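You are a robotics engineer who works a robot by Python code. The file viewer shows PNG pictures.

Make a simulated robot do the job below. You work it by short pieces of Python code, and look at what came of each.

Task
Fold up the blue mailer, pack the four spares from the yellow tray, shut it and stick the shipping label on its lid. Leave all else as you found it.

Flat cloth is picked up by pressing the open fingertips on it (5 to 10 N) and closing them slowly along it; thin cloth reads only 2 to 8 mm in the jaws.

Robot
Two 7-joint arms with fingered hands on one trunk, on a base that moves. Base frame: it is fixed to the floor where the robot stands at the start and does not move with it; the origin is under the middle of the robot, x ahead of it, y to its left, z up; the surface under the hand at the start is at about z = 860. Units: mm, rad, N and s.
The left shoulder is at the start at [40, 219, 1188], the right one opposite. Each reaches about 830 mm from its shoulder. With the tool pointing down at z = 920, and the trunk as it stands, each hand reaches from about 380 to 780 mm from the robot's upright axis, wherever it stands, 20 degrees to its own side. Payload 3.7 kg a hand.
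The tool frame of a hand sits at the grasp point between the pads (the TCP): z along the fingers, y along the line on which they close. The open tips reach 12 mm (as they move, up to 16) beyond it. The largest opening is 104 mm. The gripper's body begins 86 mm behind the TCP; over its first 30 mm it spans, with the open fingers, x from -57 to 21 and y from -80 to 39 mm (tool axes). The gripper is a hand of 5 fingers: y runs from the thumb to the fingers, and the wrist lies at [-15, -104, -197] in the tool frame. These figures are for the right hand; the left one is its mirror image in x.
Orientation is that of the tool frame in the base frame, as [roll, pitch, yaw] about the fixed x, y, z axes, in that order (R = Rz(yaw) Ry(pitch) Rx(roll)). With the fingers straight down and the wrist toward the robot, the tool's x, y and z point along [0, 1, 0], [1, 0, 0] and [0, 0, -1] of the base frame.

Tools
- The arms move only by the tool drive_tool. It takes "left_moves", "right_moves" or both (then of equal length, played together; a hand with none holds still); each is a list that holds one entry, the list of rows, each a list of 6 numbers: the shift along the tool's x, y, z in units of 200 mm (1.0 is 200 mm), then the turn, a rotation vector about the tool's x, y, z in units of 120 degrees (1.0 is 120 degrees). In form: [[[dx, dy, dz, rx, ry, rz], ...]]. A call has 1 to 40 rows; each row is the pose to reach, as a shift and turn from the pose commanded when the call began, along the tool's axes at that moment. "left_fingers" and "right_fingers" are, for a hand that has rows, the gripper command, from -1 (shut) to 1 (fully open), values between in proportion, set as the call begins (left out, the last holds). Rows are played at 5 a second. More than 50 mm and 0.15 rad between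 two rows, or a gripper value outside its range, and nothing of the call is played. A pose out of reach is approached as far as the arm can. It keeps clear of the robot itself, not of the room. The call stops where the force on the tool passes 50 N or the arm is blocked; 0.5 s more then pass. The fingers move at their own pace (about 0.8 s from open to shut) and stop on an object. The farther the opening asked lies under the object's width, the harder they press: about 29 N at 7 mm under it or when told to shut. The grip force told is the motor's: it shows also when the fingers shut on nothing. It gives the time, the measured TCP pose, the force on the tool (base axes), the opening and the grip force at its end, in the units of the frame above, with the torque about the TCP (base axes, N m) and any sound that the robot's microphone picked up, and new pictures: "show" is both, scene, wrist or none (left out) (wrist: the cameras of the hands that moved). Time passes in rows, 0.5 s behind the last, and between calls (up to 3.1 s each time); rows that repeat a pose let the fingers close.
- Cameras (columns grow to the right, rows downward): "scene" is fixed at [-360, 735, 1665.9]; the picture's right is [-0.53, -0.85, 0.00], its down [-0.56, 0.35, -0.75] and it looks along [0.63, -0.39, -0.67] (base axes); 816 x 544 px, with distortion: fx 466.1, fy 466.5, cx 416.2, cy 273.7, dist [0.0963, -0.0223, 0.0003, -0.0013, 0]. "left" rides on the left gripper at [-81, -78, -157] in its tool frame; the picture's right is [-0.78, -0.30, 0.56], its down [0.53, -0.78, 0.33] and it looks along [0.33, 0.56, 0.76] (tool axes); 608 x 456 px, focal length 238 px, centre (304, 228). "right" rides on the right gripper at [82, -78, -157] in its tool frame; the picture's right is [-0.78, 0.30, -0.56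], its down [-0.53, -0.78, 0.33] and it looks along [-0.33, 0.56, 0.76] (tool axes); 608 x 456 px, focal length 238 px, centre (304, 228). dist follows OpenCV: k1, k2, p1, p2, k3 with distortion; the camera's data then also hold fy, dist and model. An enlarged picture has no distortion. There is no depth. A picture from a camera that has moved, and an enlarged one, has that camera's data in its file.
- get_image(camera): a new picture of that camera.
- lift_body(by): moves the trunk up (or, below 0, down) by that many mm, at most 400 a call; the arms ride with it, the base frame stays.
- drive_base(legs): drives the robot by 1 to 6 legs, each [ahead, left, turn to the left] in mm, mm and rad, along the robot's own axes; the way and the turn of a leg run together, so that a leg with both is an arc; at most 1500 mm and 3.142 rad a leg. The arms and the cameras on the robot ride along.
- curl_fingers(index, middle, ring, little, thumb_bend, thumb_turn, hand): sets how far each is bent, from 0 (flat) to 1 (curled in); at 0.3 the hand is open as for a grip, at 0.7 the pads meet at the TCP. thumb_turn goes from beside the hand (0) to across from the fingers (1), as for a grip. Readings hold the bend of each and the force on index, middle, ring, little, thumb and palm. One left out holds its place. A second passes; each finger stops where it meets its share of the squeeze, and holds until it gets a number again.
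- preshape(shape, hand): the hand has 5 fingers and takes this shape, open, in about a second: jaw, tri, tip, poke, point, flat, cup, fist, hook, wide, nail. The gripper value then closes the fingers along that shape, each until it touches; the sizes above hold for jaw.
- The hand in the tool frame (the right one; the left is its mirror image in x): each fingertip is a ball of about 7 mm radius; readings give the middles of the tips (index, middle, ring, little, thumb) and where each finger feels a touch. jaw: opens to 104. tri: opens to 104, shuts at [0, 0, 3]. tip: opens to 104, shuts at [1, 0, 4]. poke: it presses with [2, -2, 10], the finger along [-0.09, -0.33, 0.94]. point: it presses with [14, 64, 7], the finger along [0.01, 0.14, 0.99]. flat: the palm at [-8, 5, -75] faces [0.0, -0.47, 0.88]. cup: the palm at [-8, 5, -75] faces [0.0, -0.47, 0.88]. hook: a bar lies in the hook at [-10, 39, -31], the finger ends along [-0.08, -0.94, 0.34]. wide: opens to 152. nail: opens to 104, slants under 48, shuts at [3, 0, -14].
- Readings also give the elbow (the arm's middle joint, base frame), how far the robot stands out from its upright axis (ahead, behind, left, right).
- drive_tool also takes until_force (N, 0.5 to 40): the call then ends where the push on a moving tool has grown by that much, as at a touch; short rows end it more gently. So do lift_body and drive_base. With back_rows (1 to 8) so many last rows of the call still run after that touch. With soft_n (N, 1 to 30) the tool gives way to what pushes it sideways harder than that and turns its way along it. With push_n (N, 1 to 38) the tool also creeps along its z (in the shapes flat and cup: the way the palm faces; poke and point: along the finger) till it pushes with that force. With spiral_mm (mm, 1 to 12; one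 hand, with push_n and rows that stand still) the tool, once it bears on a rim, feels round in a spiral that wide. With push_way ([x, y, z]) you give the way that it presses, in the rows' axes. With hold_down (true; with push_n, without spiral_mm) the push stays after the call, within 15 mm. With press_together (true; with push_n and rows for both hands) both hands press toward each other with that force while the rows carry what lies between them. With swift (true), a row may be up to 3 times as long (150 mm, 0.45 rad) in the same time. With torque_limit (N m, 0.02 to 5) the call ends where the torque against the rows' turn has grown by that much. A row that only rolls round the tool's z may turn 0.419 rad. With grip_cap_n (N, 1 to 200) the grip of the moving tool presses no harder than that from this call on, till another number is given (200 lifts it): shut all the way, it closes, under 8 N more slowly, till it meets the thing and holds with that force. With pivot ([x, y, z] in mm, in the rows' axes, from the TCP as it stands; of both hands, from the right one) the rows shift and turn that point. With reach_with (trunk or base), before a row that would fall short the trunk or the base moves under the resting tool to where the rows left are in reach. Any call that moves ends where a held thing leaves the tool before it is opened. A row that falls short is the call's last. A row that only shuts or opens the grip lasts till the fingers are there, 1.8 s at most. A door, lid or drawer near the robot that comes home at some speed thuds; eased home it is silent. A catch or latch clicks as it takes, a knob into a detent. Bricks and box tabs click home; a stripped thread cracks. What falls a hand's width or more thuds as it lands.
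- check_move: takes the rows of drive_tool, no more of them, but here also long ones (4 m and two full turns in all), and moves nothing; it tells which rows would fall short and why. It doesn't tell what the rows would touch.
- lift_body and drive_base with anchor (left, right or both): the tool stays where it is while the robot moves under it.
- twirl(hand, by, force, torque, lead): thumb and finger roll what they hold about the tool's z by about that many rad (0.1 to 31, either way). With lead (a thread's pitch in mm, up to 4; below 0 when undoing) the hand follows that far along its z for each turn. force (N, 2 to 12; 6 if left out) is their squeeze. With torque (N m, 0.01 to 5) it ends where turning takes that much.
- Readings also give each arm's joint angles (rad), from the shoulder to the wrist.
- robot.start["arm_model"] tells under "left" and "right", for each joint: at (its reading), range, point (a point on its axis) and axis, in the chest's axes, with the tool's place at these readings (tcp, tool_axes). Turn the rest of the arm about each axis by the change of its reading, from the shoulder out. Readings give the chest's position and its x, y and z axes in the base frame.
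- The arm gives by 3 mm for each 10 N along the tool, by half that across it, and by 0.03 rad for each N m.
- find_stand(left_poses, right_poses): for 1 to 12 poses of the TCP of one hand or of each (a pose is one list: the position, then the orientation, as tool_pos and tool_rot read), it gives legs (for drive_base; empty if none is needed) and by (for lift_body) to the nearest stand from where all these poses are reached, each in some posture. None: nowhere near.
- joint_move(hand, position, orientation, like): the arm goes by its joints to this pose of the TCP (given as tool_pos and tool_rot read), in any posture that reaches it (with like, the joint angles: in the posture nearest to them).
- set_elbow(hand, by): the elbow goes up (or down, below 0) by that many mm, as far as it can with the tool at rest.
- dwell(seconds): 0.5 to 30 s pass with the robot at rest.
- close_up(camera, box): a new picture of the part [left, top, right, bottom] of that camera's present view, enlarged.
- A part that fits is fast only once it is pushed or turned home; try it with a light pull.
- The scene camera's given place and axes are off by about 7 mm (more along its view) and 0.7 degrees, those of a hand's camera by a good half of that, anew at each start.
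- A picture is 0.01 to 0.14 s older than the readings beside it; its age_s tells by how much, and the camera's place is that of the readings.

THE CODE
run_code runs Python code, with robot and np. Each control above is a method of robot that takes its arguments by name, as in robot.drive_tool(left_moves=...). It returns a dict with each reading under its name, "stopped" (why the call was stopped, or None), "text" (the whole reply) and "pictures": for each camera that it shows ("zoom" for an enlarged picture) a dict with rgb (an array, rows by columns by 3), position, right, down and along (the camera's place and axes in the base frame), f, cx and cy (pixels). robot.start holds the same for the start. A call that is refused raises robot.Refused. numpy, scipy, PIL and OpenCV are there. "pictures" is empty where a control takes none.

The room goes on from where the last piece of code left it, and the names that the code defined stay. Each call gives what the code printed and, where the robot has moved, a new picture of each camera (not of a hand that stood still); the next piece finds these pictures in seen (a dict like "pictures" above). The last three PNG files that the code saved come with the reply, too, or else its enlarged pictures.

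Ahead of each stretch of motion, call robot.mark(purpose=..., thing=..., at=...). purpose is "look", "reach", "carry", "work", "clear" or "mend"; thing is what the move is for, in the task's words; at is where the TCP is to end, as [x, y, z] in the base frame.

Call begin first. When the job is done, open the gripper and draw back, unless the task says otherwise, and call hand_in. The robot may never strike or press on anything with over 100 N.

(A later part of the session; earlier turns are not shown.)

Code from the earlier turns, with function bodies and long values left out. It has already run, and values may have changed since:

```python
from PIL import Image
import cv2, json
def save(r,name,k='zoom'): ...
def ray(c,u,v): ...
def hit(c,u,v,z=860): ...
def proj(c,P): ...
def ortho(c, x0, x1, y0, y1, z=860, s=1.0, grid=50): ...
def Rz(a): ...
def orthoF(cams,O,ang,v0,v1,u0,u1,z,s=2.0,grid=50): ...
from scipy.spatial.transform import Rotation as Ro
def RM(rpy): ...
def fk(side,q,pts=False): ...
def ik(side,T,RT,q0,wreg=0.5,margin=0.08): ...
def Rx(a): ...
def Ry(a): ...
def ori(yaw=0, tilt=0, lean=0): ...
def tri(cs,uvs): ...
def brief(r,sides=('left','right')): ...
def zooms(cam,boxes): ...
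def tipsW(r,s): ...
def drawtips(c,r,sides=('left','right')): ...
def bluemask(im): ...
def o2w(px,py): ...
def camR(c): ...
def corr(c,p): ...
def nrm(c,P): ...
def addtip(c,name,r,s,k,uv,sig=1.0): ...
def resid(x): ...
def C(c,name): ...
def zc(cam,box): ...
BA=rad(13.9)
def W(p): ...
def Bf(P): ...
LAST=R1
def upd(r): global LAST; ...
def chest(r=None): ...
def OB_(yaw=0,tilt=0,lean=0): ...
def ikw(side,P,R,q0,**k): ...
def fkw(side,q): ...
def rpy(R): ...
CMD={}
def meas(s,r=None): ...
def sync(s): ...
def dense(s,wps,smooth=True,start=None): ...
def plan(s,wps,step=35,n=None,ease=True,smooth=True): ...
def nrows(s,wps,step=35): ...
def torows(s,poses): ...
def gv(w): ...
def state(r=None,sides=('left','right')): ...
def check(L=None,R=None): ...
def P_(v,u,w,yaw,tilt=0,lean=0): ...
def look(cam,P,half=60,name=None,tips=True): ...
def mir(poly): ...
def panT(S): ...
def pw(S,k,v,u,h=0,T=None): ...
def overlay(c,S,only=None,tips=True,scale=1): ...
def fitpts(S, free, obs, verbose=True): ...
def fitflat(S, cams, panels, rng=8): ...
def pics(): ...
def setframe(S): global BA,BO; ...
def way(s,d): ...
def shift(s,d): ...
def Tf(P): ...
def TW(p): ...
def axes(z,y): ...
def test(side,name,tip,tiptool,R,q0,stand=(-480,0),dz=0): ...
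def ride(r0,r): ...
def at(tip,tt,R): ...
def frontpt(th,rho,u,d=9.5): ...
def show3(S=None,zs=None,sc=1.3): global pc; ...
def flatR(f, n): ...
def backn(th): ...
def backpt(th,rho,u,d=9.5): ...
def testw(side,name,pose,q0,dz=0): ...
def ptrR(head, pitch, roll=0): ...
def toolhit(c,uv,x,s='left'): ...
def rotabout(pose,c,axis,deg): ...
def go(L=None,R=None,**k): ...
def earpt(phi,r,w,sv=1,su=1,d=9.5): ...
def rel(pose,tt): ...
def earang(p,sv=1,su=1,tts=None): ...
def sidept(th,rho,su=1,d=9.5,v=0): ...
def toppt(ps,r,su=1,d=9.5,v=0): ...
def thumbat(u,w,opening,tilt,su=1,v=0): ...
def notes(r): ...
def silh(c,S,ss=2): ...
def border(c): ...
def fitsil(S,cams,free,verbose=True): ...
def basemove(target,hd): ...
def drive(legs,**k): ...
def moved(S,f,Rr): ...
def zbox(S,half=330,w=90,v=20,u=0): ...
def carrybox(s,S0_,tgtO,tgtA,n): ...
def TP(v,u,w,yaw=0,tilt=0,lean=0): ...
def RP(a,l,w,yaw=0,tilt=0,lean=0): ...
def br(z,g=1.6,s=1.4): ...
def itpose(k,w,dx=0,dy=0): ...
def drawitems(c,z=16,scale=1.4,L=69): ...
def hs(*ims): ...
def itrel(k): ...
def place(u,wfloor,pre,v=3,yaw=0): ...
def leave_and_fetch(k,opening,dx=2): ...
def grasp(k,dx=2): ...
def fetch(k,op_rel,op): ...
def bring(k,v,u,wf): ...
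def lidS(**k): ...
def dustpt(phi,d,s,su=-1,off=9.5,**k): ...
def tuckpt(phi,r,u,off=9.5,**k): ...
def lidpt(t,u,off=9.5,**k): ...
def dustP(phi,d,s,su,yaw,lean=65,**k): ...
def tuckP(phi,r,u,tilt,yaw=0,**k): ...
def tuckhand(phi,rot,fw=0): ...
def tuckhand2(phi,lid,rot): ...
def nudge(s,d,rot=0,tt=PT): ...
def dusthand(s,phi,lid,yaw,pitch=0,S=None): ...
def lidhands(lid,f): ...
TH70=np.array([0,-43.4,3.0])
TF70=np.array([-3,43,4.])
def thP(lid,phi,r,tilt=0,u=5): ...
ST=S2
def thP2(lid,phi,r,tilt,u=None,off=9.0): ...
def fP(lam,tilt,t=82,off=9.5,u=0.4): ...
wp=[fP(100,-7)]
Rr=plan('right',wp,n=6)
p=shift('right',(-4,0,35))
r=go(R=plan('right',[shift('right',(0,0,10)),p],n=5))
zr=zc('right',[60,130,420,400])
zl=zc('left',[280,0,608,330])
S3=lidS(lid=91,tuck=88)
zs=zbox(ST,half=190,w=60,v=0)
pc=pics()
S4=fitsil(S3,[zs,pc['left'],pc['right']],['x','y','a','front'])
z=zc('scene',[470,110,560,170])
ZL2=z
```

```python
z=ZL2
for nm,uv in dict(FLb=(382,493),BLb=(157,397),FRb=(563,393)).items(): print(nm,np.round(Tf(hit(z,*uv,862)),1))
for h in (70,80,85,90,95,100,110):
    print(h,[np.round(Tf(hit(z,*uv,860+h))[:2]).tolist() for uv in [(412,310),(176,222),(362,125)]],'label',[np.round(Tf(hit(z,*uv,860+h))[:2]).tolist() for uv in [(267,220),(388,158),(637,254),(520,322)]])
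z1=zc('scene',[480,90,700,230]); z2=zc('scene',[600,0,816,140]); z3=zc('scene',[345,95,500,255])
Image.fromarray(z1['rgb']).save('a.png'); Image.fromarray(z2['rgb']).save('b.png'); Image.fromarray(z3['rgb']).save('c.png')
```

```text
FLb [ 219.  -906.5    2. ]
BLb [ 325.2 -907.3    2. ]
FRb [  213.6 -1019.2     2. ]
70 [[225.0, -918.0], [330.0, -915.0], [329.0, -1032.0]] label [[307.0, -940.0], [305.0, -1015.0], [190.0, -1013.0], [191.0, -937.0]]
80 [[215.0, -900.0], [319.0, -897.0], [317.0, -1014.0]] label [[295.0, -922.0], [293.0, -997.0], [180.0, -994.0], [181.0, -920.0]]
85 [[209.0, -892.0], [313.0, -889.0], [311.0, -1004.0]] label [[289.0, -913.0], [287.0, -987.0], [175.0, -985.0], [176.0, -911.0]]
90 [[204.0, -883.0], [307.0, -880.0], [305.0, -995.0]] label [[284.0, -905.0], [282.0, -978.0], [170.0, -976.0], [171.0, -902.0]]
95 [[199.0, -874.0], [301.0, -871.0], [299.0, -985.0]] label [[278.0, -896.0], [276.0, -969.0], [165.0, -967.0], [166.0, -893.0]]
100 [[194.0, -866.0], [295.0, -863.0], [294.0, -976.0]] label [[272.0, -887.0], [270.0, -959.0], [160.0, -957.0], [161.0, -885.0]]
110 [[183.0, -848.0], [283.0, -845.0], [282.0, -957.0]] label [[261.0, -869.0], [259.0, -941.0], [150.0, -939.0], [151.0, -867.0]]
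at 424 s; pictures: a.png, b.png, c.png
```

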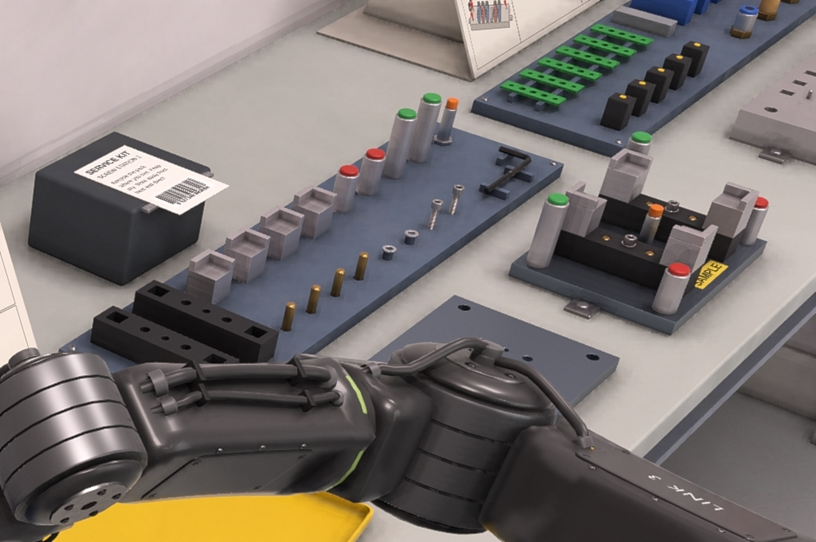

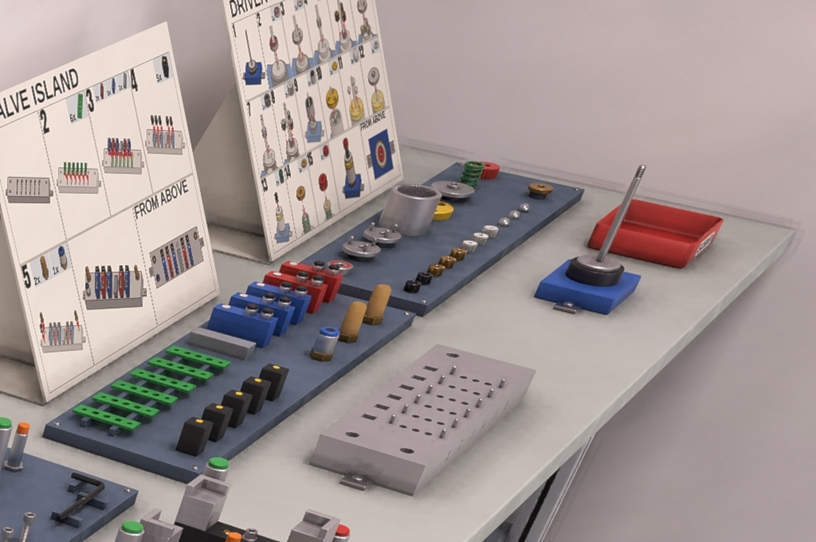

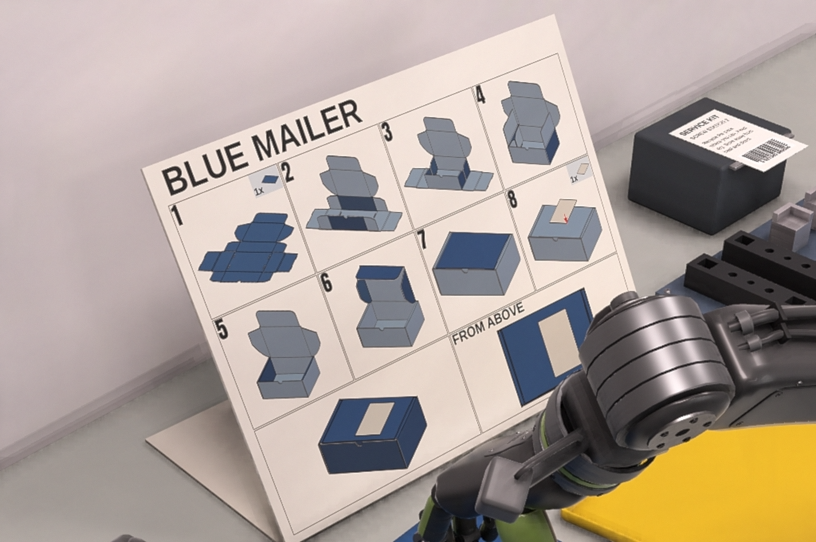

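```python
z=zc('left',[230,10,340,110]); ZCARD=z
Image.fromarray(cv2.resize(z['rgb'],None,fx=2,fy=2,interpolation=cv2.INTER_CUBIC)).save('a.png')
im=z['rgb'].astype(int)
blue=((im[...,2]-im[...,0])>15).astype(np.uint8)
n,lab,stt,cen=cv2.connectedComponentsWithStats(blue)
print(stt)
```

```text
[[     0      0    608    456 178935]
 [    76      0    148     73   5128]
 [   108     39     97     60   2391]
 [   144     55      5      2      9]
 [   201     54      1      1      1]
 [   203     54      2      1      2]
 [   208     55     10      7     43]
 [   205     56      1      1      1]
 [   205     59      1      1      1]
 [   204     62      1      1      1]
 [   206     63      1      1      1]
 [   211     63      1      2      2]
 [   208     65      2      2      3]
 [   381     70      2      2      3]
 [   378     74     20     18    187]
 [     0     89    150    116   9369]
 [   204    105    192    215  18257]
 [   480    127      3      2      5]
 [   607    149      1      1      1]
 [     0    156    142     84   5061]
 [    46    180      8      4     24]
 [   143    180      3      3      6]
 [   125    190      5      4     14]
 [   356    199    252    257  51469]
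 [     0    274     15     14    148]
 [     0    281     81     82   3120]
 [     0    336     48     68   1160]
 [    45    339     18     13     80]
 [    42    342      1      1      1]
 [    65    349     10      6     19]
 [    58    353      2      3      5]
 [    62    352      5      3      8]
 [    49    356     11      9     32]
 [    45    358      2      1      2]
 [    68    358      1      1      1]
 [    62    360      1      1      1]
 [    42    365      5      4     12]
 [    40    373      1      1      1]
 [    34    380      1      1      1]
 [     0    405      1      2      2]
 [   137    425    104     31   1741]]
at 426 s; pictures: a.png
```

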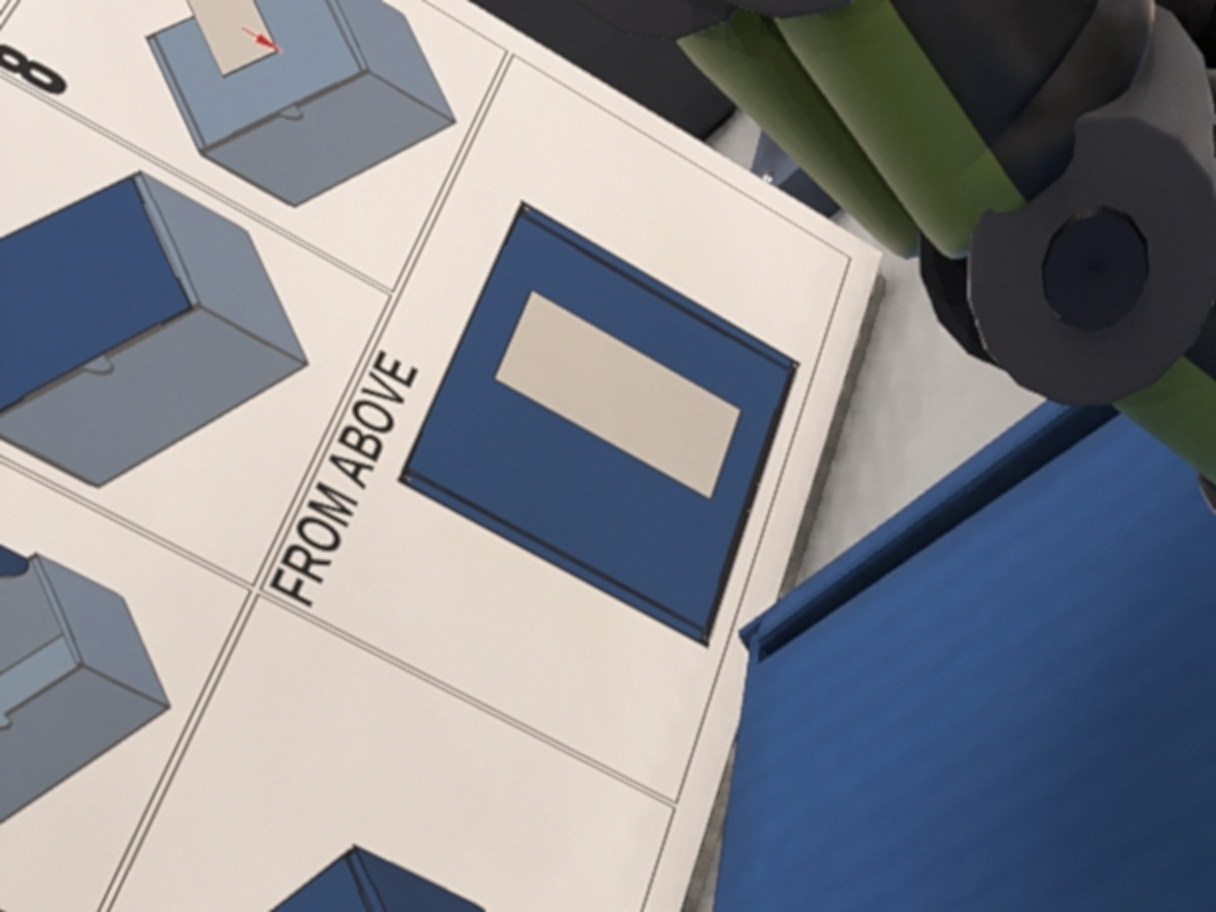

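```python
src=np.float32([(399,480),(523,202),(799,364),(708,646)]); dst=np.float32([(78,119.5),(78,-119.5),(-78,-119.5),(-78,119.5)])
Hh=cv2.getPerspectiveTransform(src,dst)
LC=cv2.perspectiveTransform(np.float32([[(495,378),(531,291),(741,409),(712,499)]]),Hh)[0]
print(np.round(LC,1),LC.mean(0))
print({k:v for k,v in LAST.items() if k not in('pictures','text')})
```

```text
[[ 57.3  18.2]
 [ 57.9 -57.3]
 [-57.1 -59.3]
 [-57.7  18. ]] [  0.09967232 -20.104301  ]
{'stopped': None, 'clock': 417.4, 'left_tool_pos': [330.4, 398.4, 896.6], 'left_tool_rot': [3.001, 0.002, 0.657], 'left_contact_force': [0.3, 0.2, -0.3], 'left_ft_torque': [0.0, 0.01, -0.01], 'left_gripper_width': 95.3, 'left_gripper_force': 0.0, 'left_shape': 'jaw', 'left_bend': [0.31, 0.3, 0.3, 0.31, 0.35, 0.97], 'left_finger forces': [0.1, 0.0, 0.0, 0.0, 0.1, 0.0], 'left_fingertips': [[-6.2, 58.0, 2.6], [10.8, 58.3, 4.1], [27.4, 60.1, -0.1], [43.5, 56.3, -18.7], [-0.1, -58.8, 0.8]], 'left_joint angles': [1.21, 0.347, -0.864, 0.949, 1.484, -1.218, -0.787], 'left_elbow': [-28.1, 538.0, 1023.0], 'right_tool_pos': [230.2, 275.3, 989.9], 'right_tool_rot': [-3.042, 0.009, 1.818], 'right_contact_force': [-0.8, 0.1, 0.0], 'right_ft_torque': [0.04, 0.0, 0.02], 'right_gripper_width': 71.4, 'right_gripper_force': 0.1, 'right_shape': 'jaw', 'right_bend': [0.43, 0.43, 0.43, 0.44, 0.42, 0.99], 'right_finger forces': [0.0, 0.1, 0.0, 0.1, 0.0, 0.0], 'right_fingertips': [[5.5, 40.9, 4.2], [-11.2, 42.4, 3.6], [-27.2, 43.3, -0.3], [-42.4, 42.8, -12.7], [-0.5, -42.7, 3.7]], 'right_joint angles': [1.504, 0.276, -1.232, 1.648, 0.984, -1.742, 1.211], 'right_elbow': [135.9, -35.8, 1108.5], "right joints allow a turn about the tool's z of": [1.745, -2.443], 'trunk travel left (down, up)': [-358.0, 114.0], 'robot x, y, heading': [-275.1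, 157.0, 0.241], 'stands out': [712.0, 369.0, 391.0, 354.0], 'chest position': [-269.9, 159.1, 1120.0], 'chest axes': [[0.9707, 0.2401, -0.0031], [-0.2401, 0.9707, -0.0005], [0.0028, 0.0013, 1.0]]}
at 426 s; pictures: none, as the robot has not moved
```

```python
for nm,uv,h in [('board FR',(563,178),0),('board BR',(466,137),0),('board BL',(62,355),8),('blk1 foot',(212,305),10),('blk2 foot',(250,282),10),('blk4 foot',(316,237),10),('red1 foot',(345,210),10),('green foot',(398,176),10),('pin1 foot',(288,330),10),('pin4 foot',(359,279),10),('bar back end foot',(135,318),10),('plate R',(617,370),0),('plate B',(456,296),10),('sample L',(511,276),0)]:
    print(nm,np.round(Tf(hit(z1,*uv,860+h))))
def hgt(c,foot,top,h0):
    P=hit(c,*foot,860+h0); hs_=np.arange(0,150); e=[np.linalg.norm(proj(c,np.r_[P[:2],860+h])-top) for h in hs_]; return hs_[int(np.argmin(e))],round(min(e),1)
print('blk1',hgt(z1,(212,305),(214,277),10),'pin',hgt(z1,(288,330),(291,304),10),'green',hgt(z1,(398,176),(406,115),10),'red',hgt(z1,(345,210),(349,172),10),'disp',hgt(ZL2,(382,490),(412,310),2),hgt(ZL2,(159,396),(176,222),2))
print([ (j['range']) for j in robot.start['arm_model']['right']['joints']] if 'joints' in robot.start['arm_model']['right'] else robot.start['arm_model']['right'])
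```

```text
board FR [   32. -1386.     0.]
board BR [  145. -1404.     0.]
board BL [ 182. -766.    8.]
blk1 foot [ 136. -921.   10.]
blk2 foot [ 134. -978.   10.]
blk4 foot [  135. -1092.    10.]
red1 foot [  143. -1158.    10.]
green foot [  142. -1256.    10.]
pin1 foot [  65. -930.   10.]
pin4 foot [   67. -1050.    10.]
bar back end foot [ 171. -856.   10.]
plate R [ -160. -1081.     0.]
plate B [  -10. -1082.    10.]
sample L [  -22. -1168.     0.]
blk1 (np.int64(37), np.float64(3.3)) pin (np.int64(34), np.float64(2.7)) green (np.int64(70), np.float64(7.3)) red (np.int64(47), np.float64(4.8)) disp (np.int64(75), np.float64(2.6)) (np.int64(74), np.float64(2.4))
{'at': [1.41773, 0.65485, -0.96587, 1.75074, -2.16386, 1.70903, -2.28115], 'range': [[-1.15192, 2.96706], [-0.40143, 2.56563], [-2.56563, 2.56563], [0.03491, 2.51327], [-2.86234, 2.86234], [-2.00713, 2.00713], [-3.00197, 3.00197]], 'point': [[36.9, -151.3, 0.6], [36.9, -219.8, 0.6], [111.5, -277.8, -10.8], [297.3, -400.0, -27.5], [355.2, -339.3, 18.8], [441.0, -189.8, 118.5], [474.2, -189.8, 74.7]], 'axis': [[0.0, -1.0, -0.0006], [-0.15, 0.0006, -0.9887], [0.7842, -0.609, -0.1193], [-0.219, -0.4515, 0.865], [0.431, 0.7506, 0.5009], [-0.6035, 0.6524, -0.4584], [0.6051, 0.0003, -0.7961]], 'slides': [False, False, False, False, False, False, False], 'tcp': [546.2, -174.8, -78.3], 'tool_axes': [[0.0001, 1.0, 0.0005], [1.0, -0.0001, 0.0041], [0.0041, 0.0005, -1.0]]}
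at 426 s; pictures: none, as the robot has not moved
```

```python
setframe(S4); ST=S4
print('box in table',Tf(W((0,0,0))))
x,y,h=LAST['robot x, y, heading']; print('robot',Tf((x,y,860)))
def RRf(P):
    x,y,h=LAST['robot x, y, heading']; return Rz(-h)@(np.array(P)-[x,y,860])
print(RRf(CMD['left'][0]),RRf(CMD['right'][0]))
q=np.array(LAST['right_joint angles'])
for nm,p in [('mid',RP(560,-120,170,0,25)),('pre',RP(640,-250,150,0,58)),('near',RP(720,-250,90,0,60)),('grasp',RP(775,-250,77,0,60))]:
    q=testw('right',nm,p,q)
Rw=[RP(560,-120,165,0,25),RP(640,-250,150,0,58)]
Rr=plan('right',Rw+[RP(720,-250,90,0,60),RP(775,-250,77,0,60)],step=44)
check(None,Rr)
ql=np.array(LAST['left_joint angles'])
for nm,p in [('up',(CMD['left'][0]+Rz(BA)@np.array([8,6,100]),CMD['left'][1])),('hover',RP(570,130,190,-45,10))]:
    ql=testw('left',nm,p,ql)
```

```text
box in table [ -24.58445971 -232.61750113    0.        ]
robot [-594.57716369 -224.64426638    0.        ]
[644.20577063  89.71875574  36.75959125] [518.93183808  -5.72078932 129.9       ]
right mid [ 1.43  0.69 -1.25  2.05  0.54 -1.49  1.24] err 0.0 0.0 elbow [-295. -382.  230.] wrist [-195. -117.  304.]
right pre [ 1.05  0.99 -1.21  1.89 -0.41 -0.86  1.64] err 0.0 0.0 elbow [-386. -444.  171.] wrist [-168. -248.  166.]
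right near [ 1.    0.76 -1.21  1.44 -0.72 -0.67  1.89] err 0.0 0.0 elbow [-342. -396.  135.] wrist [ -88. -253.   98.]
right grasp [ 1.06  0.59 -1.2   1.1  -0.9  -0.53  2.06] err 0.0 0.0 elbow [-306. -354.  132.] wrist [ -33. -256.   85.]
every row is in reach
right fingertips at the last pose, as now bent (base frame): [[560.0, 111.0, 971.0], [564.0, 95.0, 971.0], [565.0, 79.0, 974.0], [558.0, 61.0, 980.0], [519.0, 95.0, 898.0]]
left up [ 1.41  0.31 -0.84  0.84  1.52 -1.36 -0.76] err 0.0 0.0 elbow [-205.  322.  224.] wrist [ 56. 226. 318.]
left hover [ 1.28  0.63 -0.76  1.6   1.3  -1.38  0.  ] err 0.0 0.0 elbow [-246.  416.  199.] wrist [-72. 249. 366.]
at 428 s; pictures: scene
```

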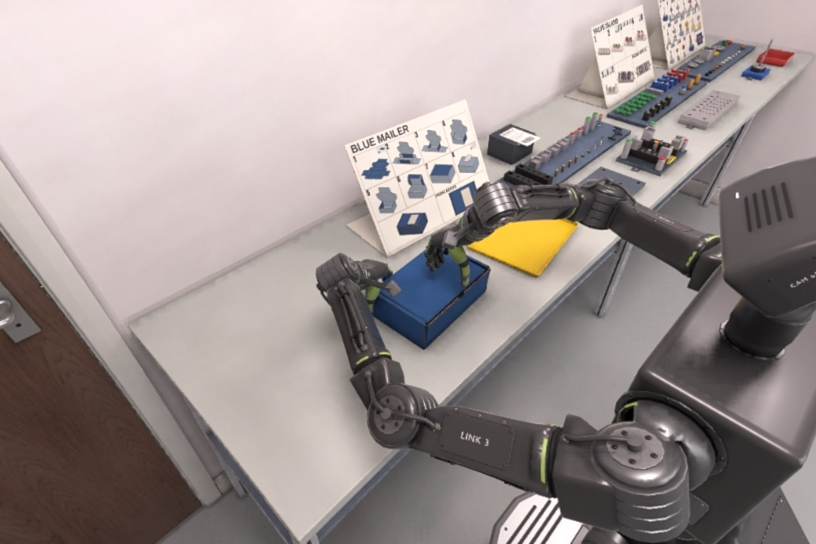

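```python
Lw=[shift('left',(7,5,35)),shift('left',(7,5,100)),RP(570,150,190,-45,10)]
Rw=[RP(560,-120,170,0,25),RP(640,-270,150,0,58)]
n=max(nrows('left',Lw),nrows('right',Rw)) if False else 16
Lr=plan('left',Lw,n=n); Rr=plan('right',Rw,n=n)
t=check(Lr,Rr)
for X,s in ((Lr,'left'),(Rr,'right')):
    P=[CMD[s]]+X; print(s,max(np.linalg.norm(a[0]-b[0]) for a,b in zip(P,P[1:])),max(np.linalg.norm(Ro.from_matrix(a[1].T@b[1]).as_rotvec()) for a,b in zip(P,P[1:])))
print([np.round(Bf(p[0])).tolist() for p in Lr])
```

```text
every row is in reach
left fingertips at the last pose, as now bent (base frame): [[288.0, 404.0, 1059.0], [298.0, 418.0, 1057.0], [307.0, 432.0, 1061.0], [308.0, 449.0, 1079.0], [192.0, 469.0, 1040.0]]
right fingertips at the last pose, as now bent (base frame): [[435.0, 60.0, 1043.0], [439.0, 43.0, 1043.0], [440.0, 27.0, 1046.0], [433.0, 10.0, 1053.0], [392.0, 43.0, 972.0]]
left 17.175041274329487 0.05065963195803337
right 22.855736944172765 0.08318015632864874
[[82.0, 94.0, 46.0], [85.0, 96.0, 57.0], [87.0, 97.0, 69.0], [87.0, 97.0, 84.0], [87.0, 97.0, 101.0], [87.0, 97.0, 118.0], [87.0, 97.0, 133.0], [86.0, 98.0, 143.0], [82.0, 101.0, 154.0], [75.0, 107.0, 163.0], [65.0, 114.0, 171.0], [54.0, 123.0, 178.0], [42.0, 132.0, 183.0], [30.0, 141.0, 187.0], [19.0, 149.0, 189.0], [9.0, 157.0, 190.0]]
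at 430 s; pictures: scene
```

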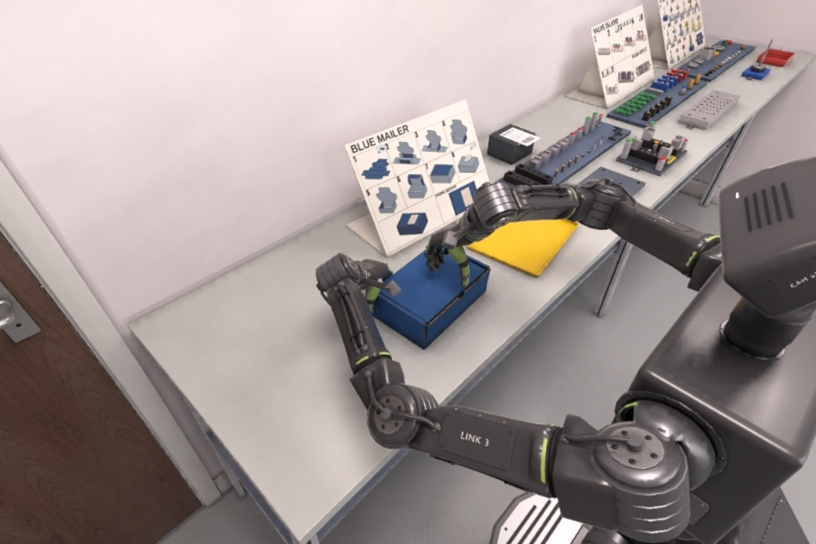

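```python
Lr=plan('left',Lw,n=13); Rr=plan('right',Rw,n=13)
robot.mark(purpose='clear',thing='blue mailer',at=[float(x) for x in Lw[-1][0]])
r=go(L=Lr,R=Rr,rw=36)
zs=zbox(ST,half=190,w=60,v=0); Image.fromarray(overlay(zs,ST,only=['front','lid'],tips=False)).save('a.png'); Image.fromarray(zs['rgb']).save('b.png')
```

```text
stopped: None | t 433.9 | chest z 1119.0 | []
  left tcp [  7.6 157.7 189.6] F [-0.3 -0.3  0.4] open 95.2 ff [0.0, 0.1, 0.1, 0.0, 0.0, 0.0] q [ 1.3   0.69 -0.79  1.6   1.36 -1.36 -0.02]
     idx [ 41.9 110.9 197.1] mid [ 54.5 121.6 195.4] thumb [-31.  200.7 178.9]
  right tcp [  54.4 -266.7  150.4] F [-0.   0.6 -0.6] open 36.4 ff [0.0, 0.0, 0.0, 0.1, 0.0, 0.1] q [ 1.07  1.05 -1.25  1.9  -0.42 -0.82  1.7 ]
     idx [  71.2 -261.9  169.2] mid [  70.2 -279.   169. ] thumb [  42.4 -266.1  125.7]
at 434 s; pictures: scene, right, left, a.png, b.png
```

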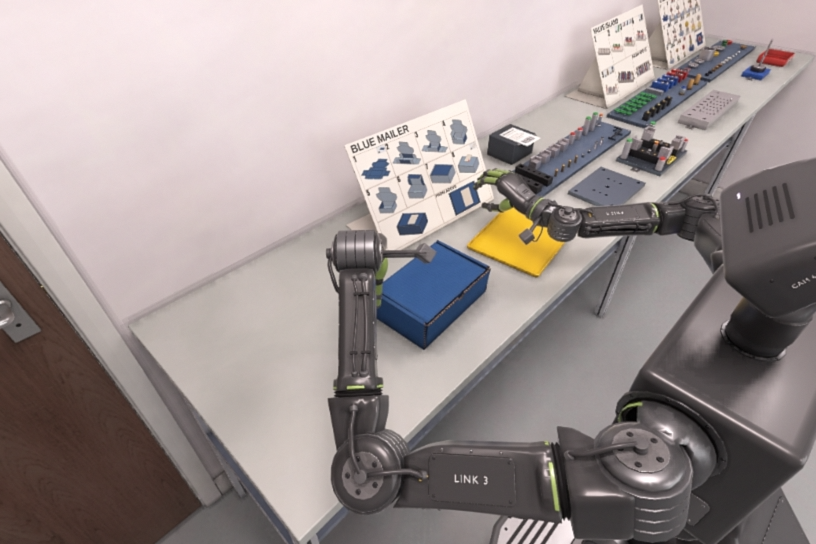

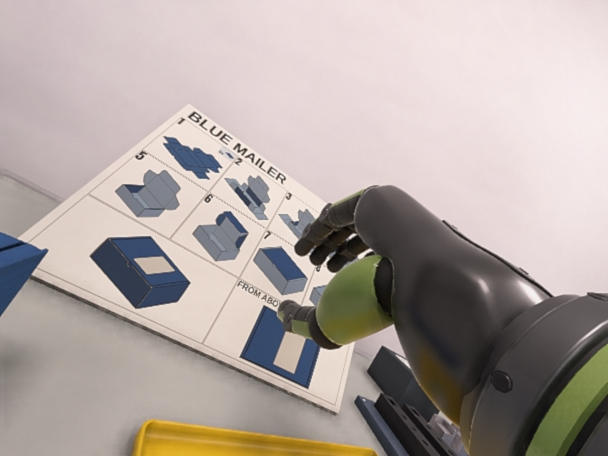

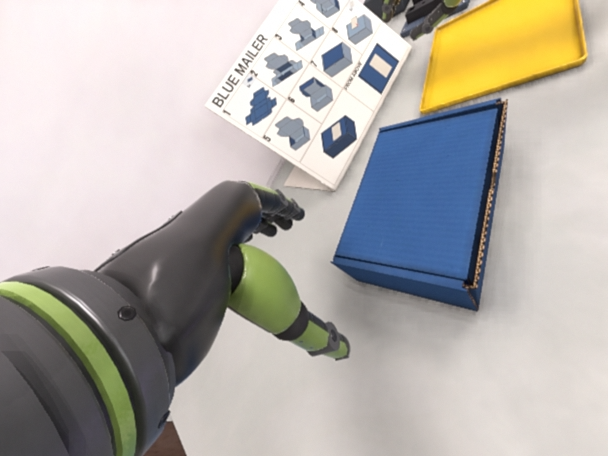

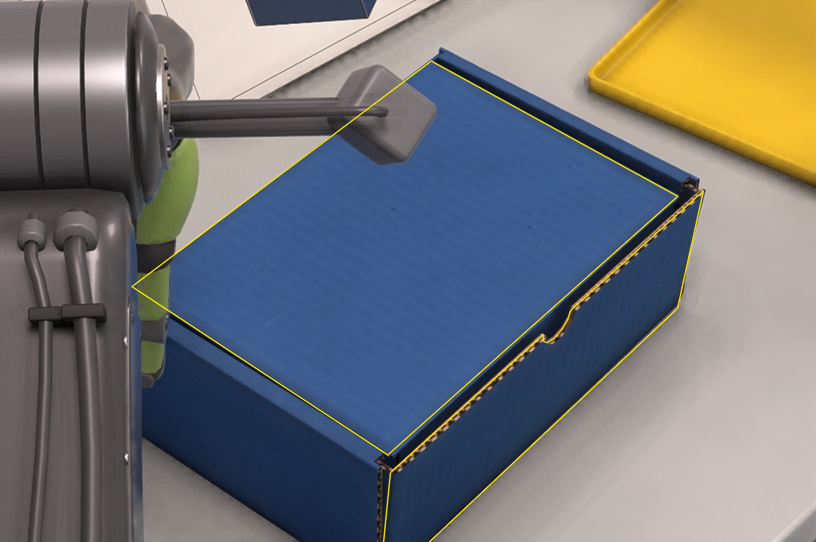

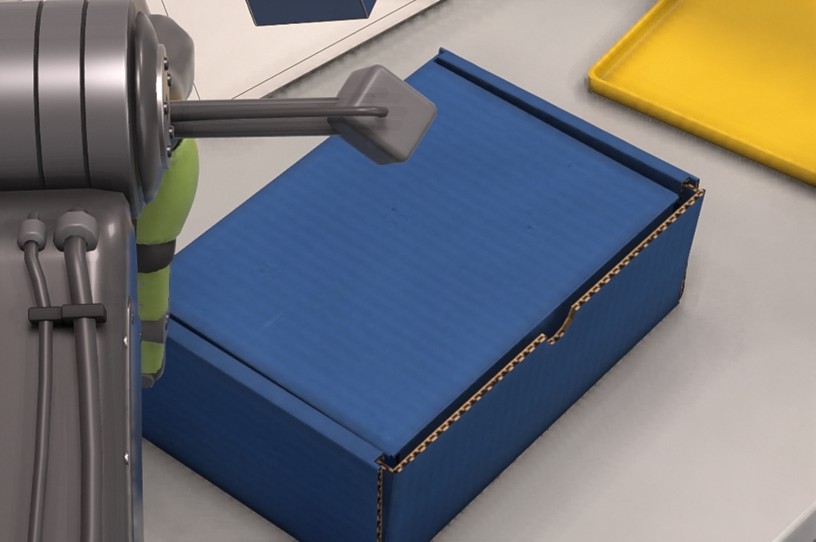

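```python
print(Tf(CMD['right'][0]))
leg=[10.0,-465.0,0.0]
robot.mark(purpose='reach',thing='shipping label',at=[float(x) for x in TW((56,-960,150))])
r,f,Rr_=drive([leg]); state(r)
x,y,h=r['robot x, y, heading']; print('robot',Tf((x,y,860)),np.degrees(h),'tcp',Tf(meas('right')[0]))
LP=TW((235,-962,77))
zr=look('right',LP,110,'a.png'); zl=look('left',LP,140,'b.png'); zs=look('scene',LP,130,'c.png')
```

```text
[  44.98980968 -495.66841027  150.        ]
stopped: None | t 437.1 | chest z 1119.7 | []
  left tcp [  -8.3 -304.3  189.3] F [ 0.4  0.5 -0.6] open 95.2 ff [0.0, 0.0, 0.0, 0.0, 0.0, 0.0] q [ 1.3   0.69 -0.78  1.6   1.36 -1.36 -0.02]
     idx [  26.2 -351.   197. ] mid [  38.7 -340.2  195.2] thumb [ -47.2 -261.5  178.5]
  right tcp [  38.8 -725.4  149.5] F [-1.1 -0.4  0.7] open 36.4 ff [0.1, 0.0, 0.0, 0.0, 0.0, 0.0] q [ 1.08  1.04 -1.25  1.9  -0.42 -0.83  1.7 ]
     idx [  55.7 -720.5  168.3] mid [  54.7 -737.7  168. ] thumb [  26.7 -724.8  124.9]
robot [-579.0183465  -688.77326052    0.        ] 14.209353319244416 tcp [  55.82187414 -954.56294102  149.5       ]
at 438 s; pictures: scene, right, left, a.png, b.png, c.png
```

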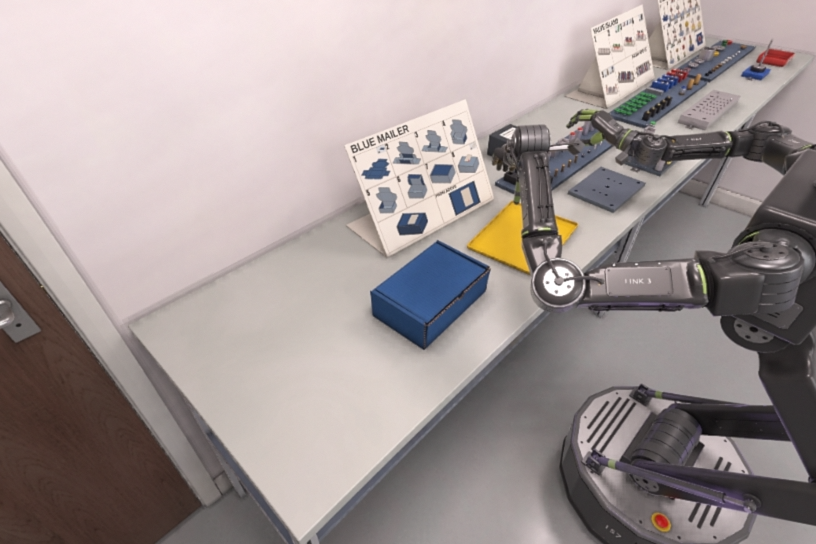

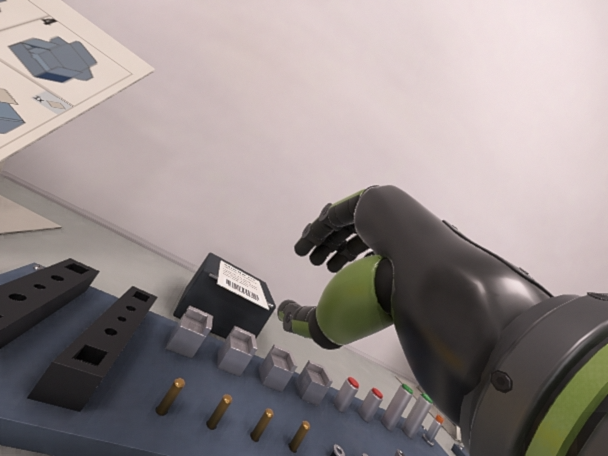

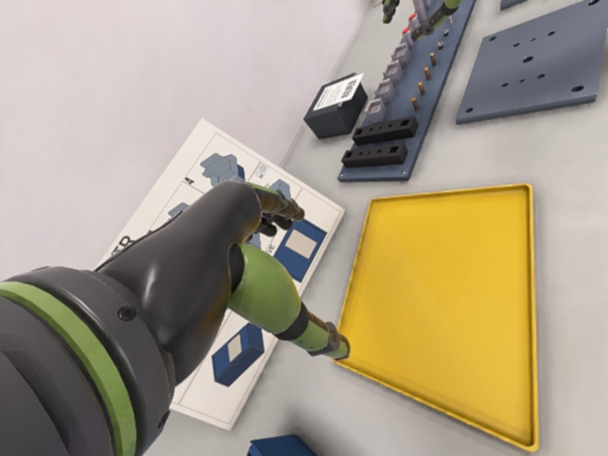

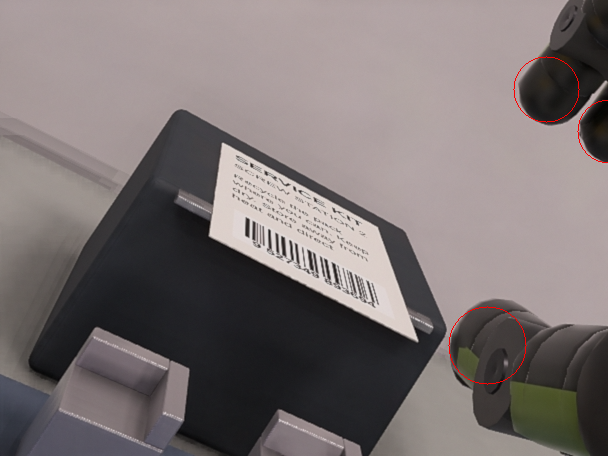

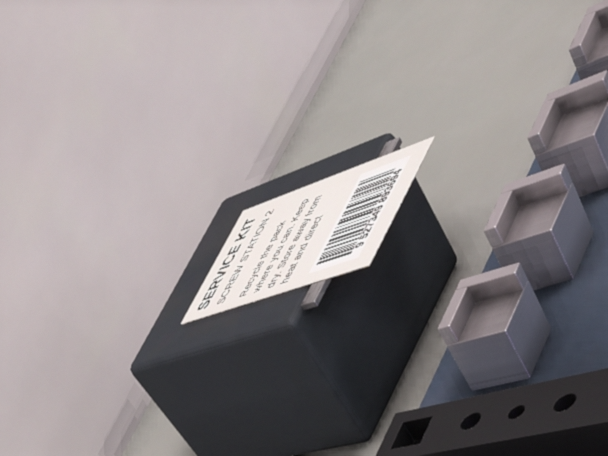

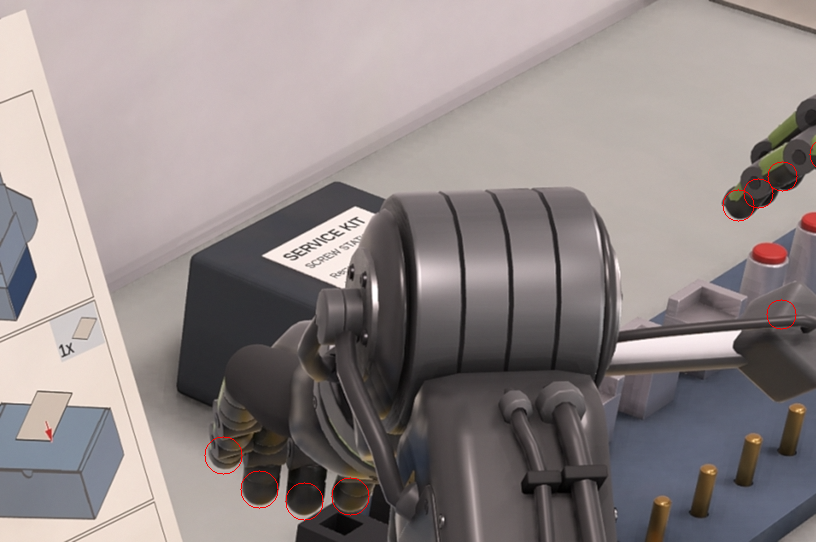

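```python
pts={'BL':[(222,143),(181,323),(267,220)],'BR':[(380,218),(245,209),(388,158)],'FR':[(418,342),(434,137),(637,254)],'FL':[(210,236),(370,266),(520,322)],
     'barL':[(177,201),(312,306),(438,314)],'barR':[(432,325),(400,139),(600,226)],'blk1 top BL':[(97,327),(467,268),(590,405)]}
LB={}
for k,uv in pts.items():
    P,e=tri([zr,zl],uv[:2]); P3,e3=tri([zr,zl,ZL2],uv); LB[k]=P3
    print(k,np.round(Tf(P),1),np.round(e,1),'| 3:',np.round(Tf(P3),1),np.round(e3,1))
```

```text
BL [ 299.4 -927.7   75. ] [0.5 0.5] | 3: [ 299.1 -927.9   75.6] [0.  1.1 1.1]
BR [  293.1 -1000.2    78.9] [2.3 2.3] | 3: [  294.7 -1000.8    78.3] [2.5 2.2 0.7]
FR [  185.3 -1002.     74.6] [0.7 0.7] | 3: [  184.6 -1001.8    75.2] [0.4 1.2 0.8]
FL [ 186.  -926.1   74.4] [0.9 0.9] | 3: [ 185.3 -926.    75.2] [0.4 1.4 1.1]
barL [ 214.1 -915.5   71.1] [0.5 0.5] | 3: [ 213.2 -915.5   72. ] [0.2 1.3 1.3]
barR [  207.6 -1012.2    74.6] [1.2 1.2] | 3: [  207.3 -1012.2    75. ] [0.8 1.6 0.7]
blk1 top BL [ 132.9 -908.5   65.6] [5.1 5.1] | 3: [ 138.4 -910.    64.2] [6.3 5.3 3.9]
at 438 s; pictures: none, as the robot has not moved
```

```python
for k,uv in {'blk1 BL':[(97,327),(440,330),(541,428)],'blk1 BR':[(188,368),(467,268),(590,405)],'blk2 BL':[(277,410),(485,230),(626,378)]}.items():
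    P3,e3=tri([zr,zl,ZL2],uv); print(k,np.round(Tf(P3),1),np.round(e3,1))
# outline of the open right hand as the left camera sees it
zh=look('left',meas('right')[0]+meas('right')[1]@np.array([0,-40,-60]),150,'a.png')
zh2=look('scene',meas('right')[0]+meas('right')[1]@np.array([0,-50,-90]),200,'b.png')
print(LAST['right_fingertips'])
```

```text
blk1 BL [ 159.3 -910.    48.2] [0.4 2.  1.6]
blk1 BR [ 155.3 -936.7   50.7] [0.4 1.6 1.3]
blk2 BL [ 159.2 -965.8   48. ] [0.3 1.  0.7]
[[5.8, 24.7, 4.1], [-11.4, 24.5, 4.2], [-26.7, 26.0, 0.7], [-41.9, 27.8, -11.8], [-0.1, -27.3, 2.8]]
at 440 s; pictures: a.png, b.png
```

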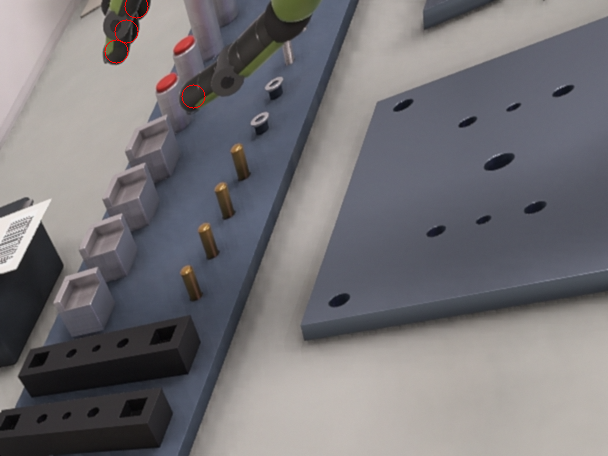

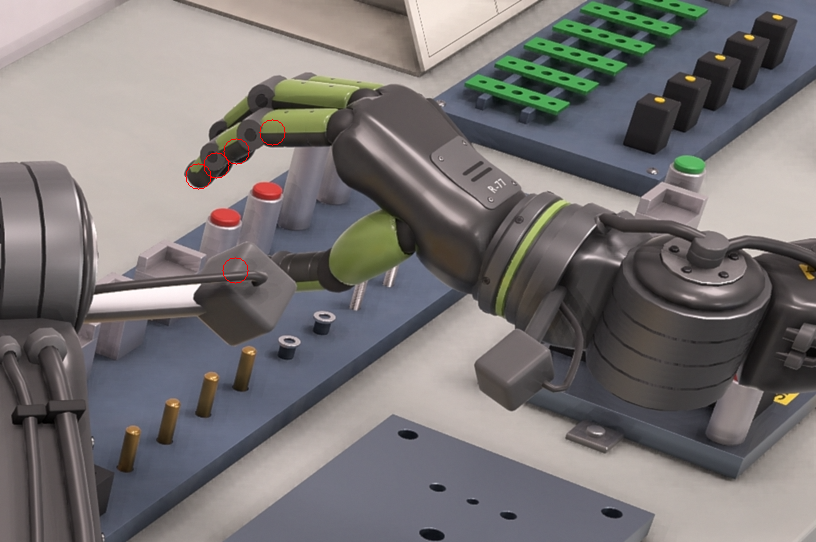

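```python
for k,uv in {'pin1':[(186,270),(131,428)],'pin2':[(204,227),(172,401)]}.items():
    P3,e3=tri([zh,zh2],uv); print(k,np.round(Tf(P3),1),np.round(e3,1))
Rw=[TP(120,-953,104,0,59),TP(160,-953,85,0,60),TP(181,-953,79,0,60),TP(196.5,-953,78,0,60)]
Rr=plan('right',Rw,n=11)
t=check(None,Rr)
print([np.round(Tf(p[0])).tolist() for p in Rr])
if 'every row' in t:
    robot.mark(purpose='reach',thing='shipping label',at=[float(x) for x in Rw[-1][0]])
    r=go(R=Rr[:7],rw=21,quiet=True)
    print(r['stopped'],r['right_contact_force'],Tf(meas('right')[0]),np.round(Tf(tipsW(r,'right')),1))
    LP=TW((190,-962,75)); zr=look('right',LP,70,'a.png'); zl=look('left',LP,90,'b.png')
```

```text
pin1 [  64.  -920.3   39.6] [0.7 0.7]
pin2 [  61.1 -955.1   42.9] [0.5 0.5]
every row is in reach
right fingertips at the last pose, as now bent (base frame): [[676.0, -354.0, 958.0], [680.0, -370.0, 958.0], [682.0, -386.0, 960.0], [675.0, -403.0, 968.0], [651.0, -366.0, 913.0]]
[[69.0, -955.0, 143.0], [79.0, -954.0, 134.0], [90.0, -954.0, 125.0], [102.0, -953.0, 115.0], [116.0, -953.0, 106.0], [131.0, -953.0, 98.0], [146.0, -953.0, 91.0], [161.0, -953.0, 85.0], [174.0, -953.0, 80.0], [187.0, -953.0, 78.0], [196.0, -953.0, 78.0]]
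None [0.4, -0.5, 0.4] [ 141.36602345 -955.23265617   90.4       ] [[ 153.  -948.8  103.8]
 [ 153.4 -966.6  104. ]
 [ 151.5 -982.6  105.4]
 [ 140.8 -998.1  113.9]
 [ 134.5 -955.2   73.2]]
at 445 s; pictures: scene, right, a.png, b.png
```

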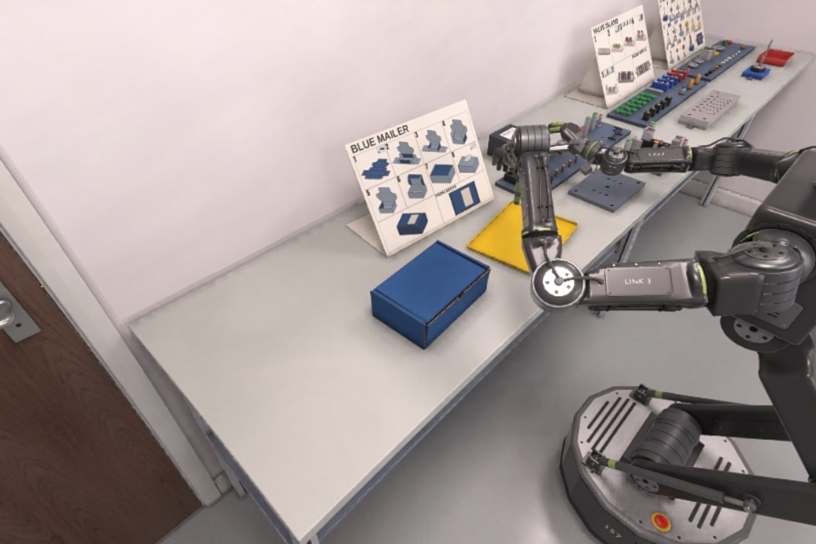

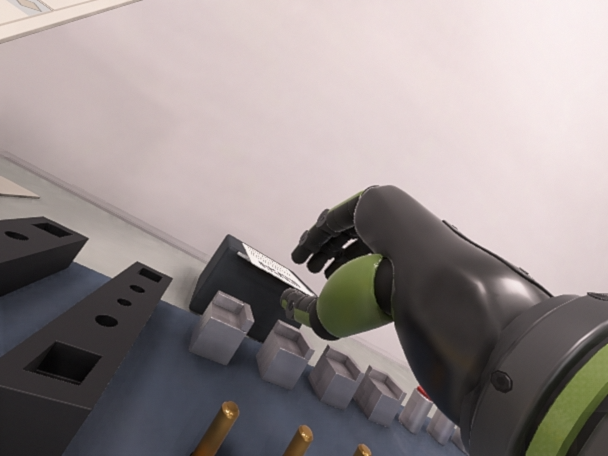

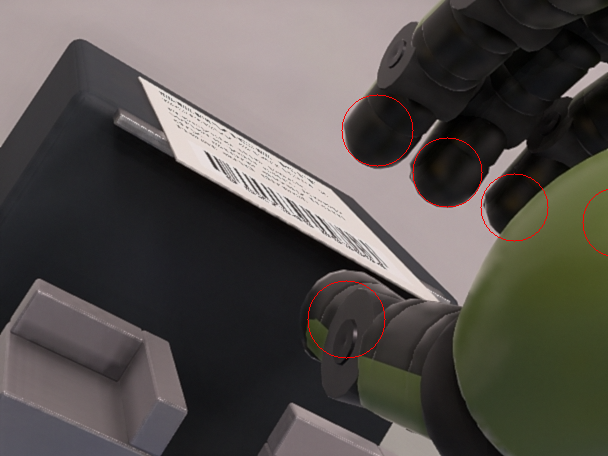

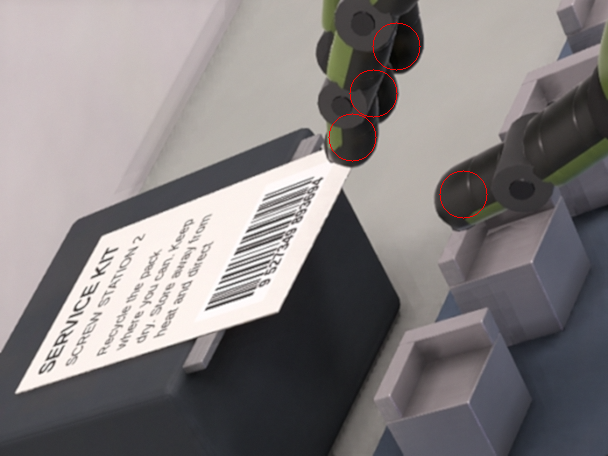

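```python
for k,uv in {'FL':[(176,161),(278,313)],'BL':[(139,78),(17,392)],'barL':[(114,122),(195,372)]}.items():
    P3,e3=tri([zr,zl],uv); print(k,np.round(Tf(P3),1),np.round(e3,1))
print(Tf(CMD['right'][0]),Tf(meas('right')[0]))
print(zr['position'],Tf(zr['position']))
```

```text
FL [ 185.  -926.1   75. ] [0.2 0.2]
BL [ 296.9 -928.2   75.5] [0. 0.]
barL [ 213.9 -915.3   71.5] [0.2 0.2]
[ 141.36602345 -955.23265617   90.4       ] [ 141.36602345 -955.23265617   90.4       ]
[ 429.20624199 -338.51349567  966.6411154 ] [ -29.9317236  -874.84149329  106.6411154 ]
at 445 s; pictures: none, as the robot has not moved
```

```python
Rw=[TP(162,-953.5,83.5,0,60),TP(181,-953.5,78.5,0,60),TP(197.5,-953.5,78,0,60)]
Rr=plan('right',Rw,n=6)
r=go(R=Rr,until_force=3,quiet=True)
print(r['stopped'],r['right_contact_force'],r['right_finger forces'],Tf(meas('right')[0]),np.round(Tf(tipsW(r,'right')),1))
LP=TW((195,-962,75)); zr=look('right',LP,70,'a.png'); zl=look('left',LP,90,'b.png')
```

```text
None [0.1, 0.6, 0.0] [0.1, 0.0, 0.0, 0.0, 0.0, 0.0] [ 197.02288987 -953.03875098   78.1       ] [[ 208.4 -946.5   91.6]
 [ 209.1 -964.2   91.8]
 [ 207.5 -980.3   93.1]
 [ 196.9 -995.9  101.6]
 [ 190.3 -953.1   60.8]]
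at 450 s; pictures: scene, right, a.png, b.png
```

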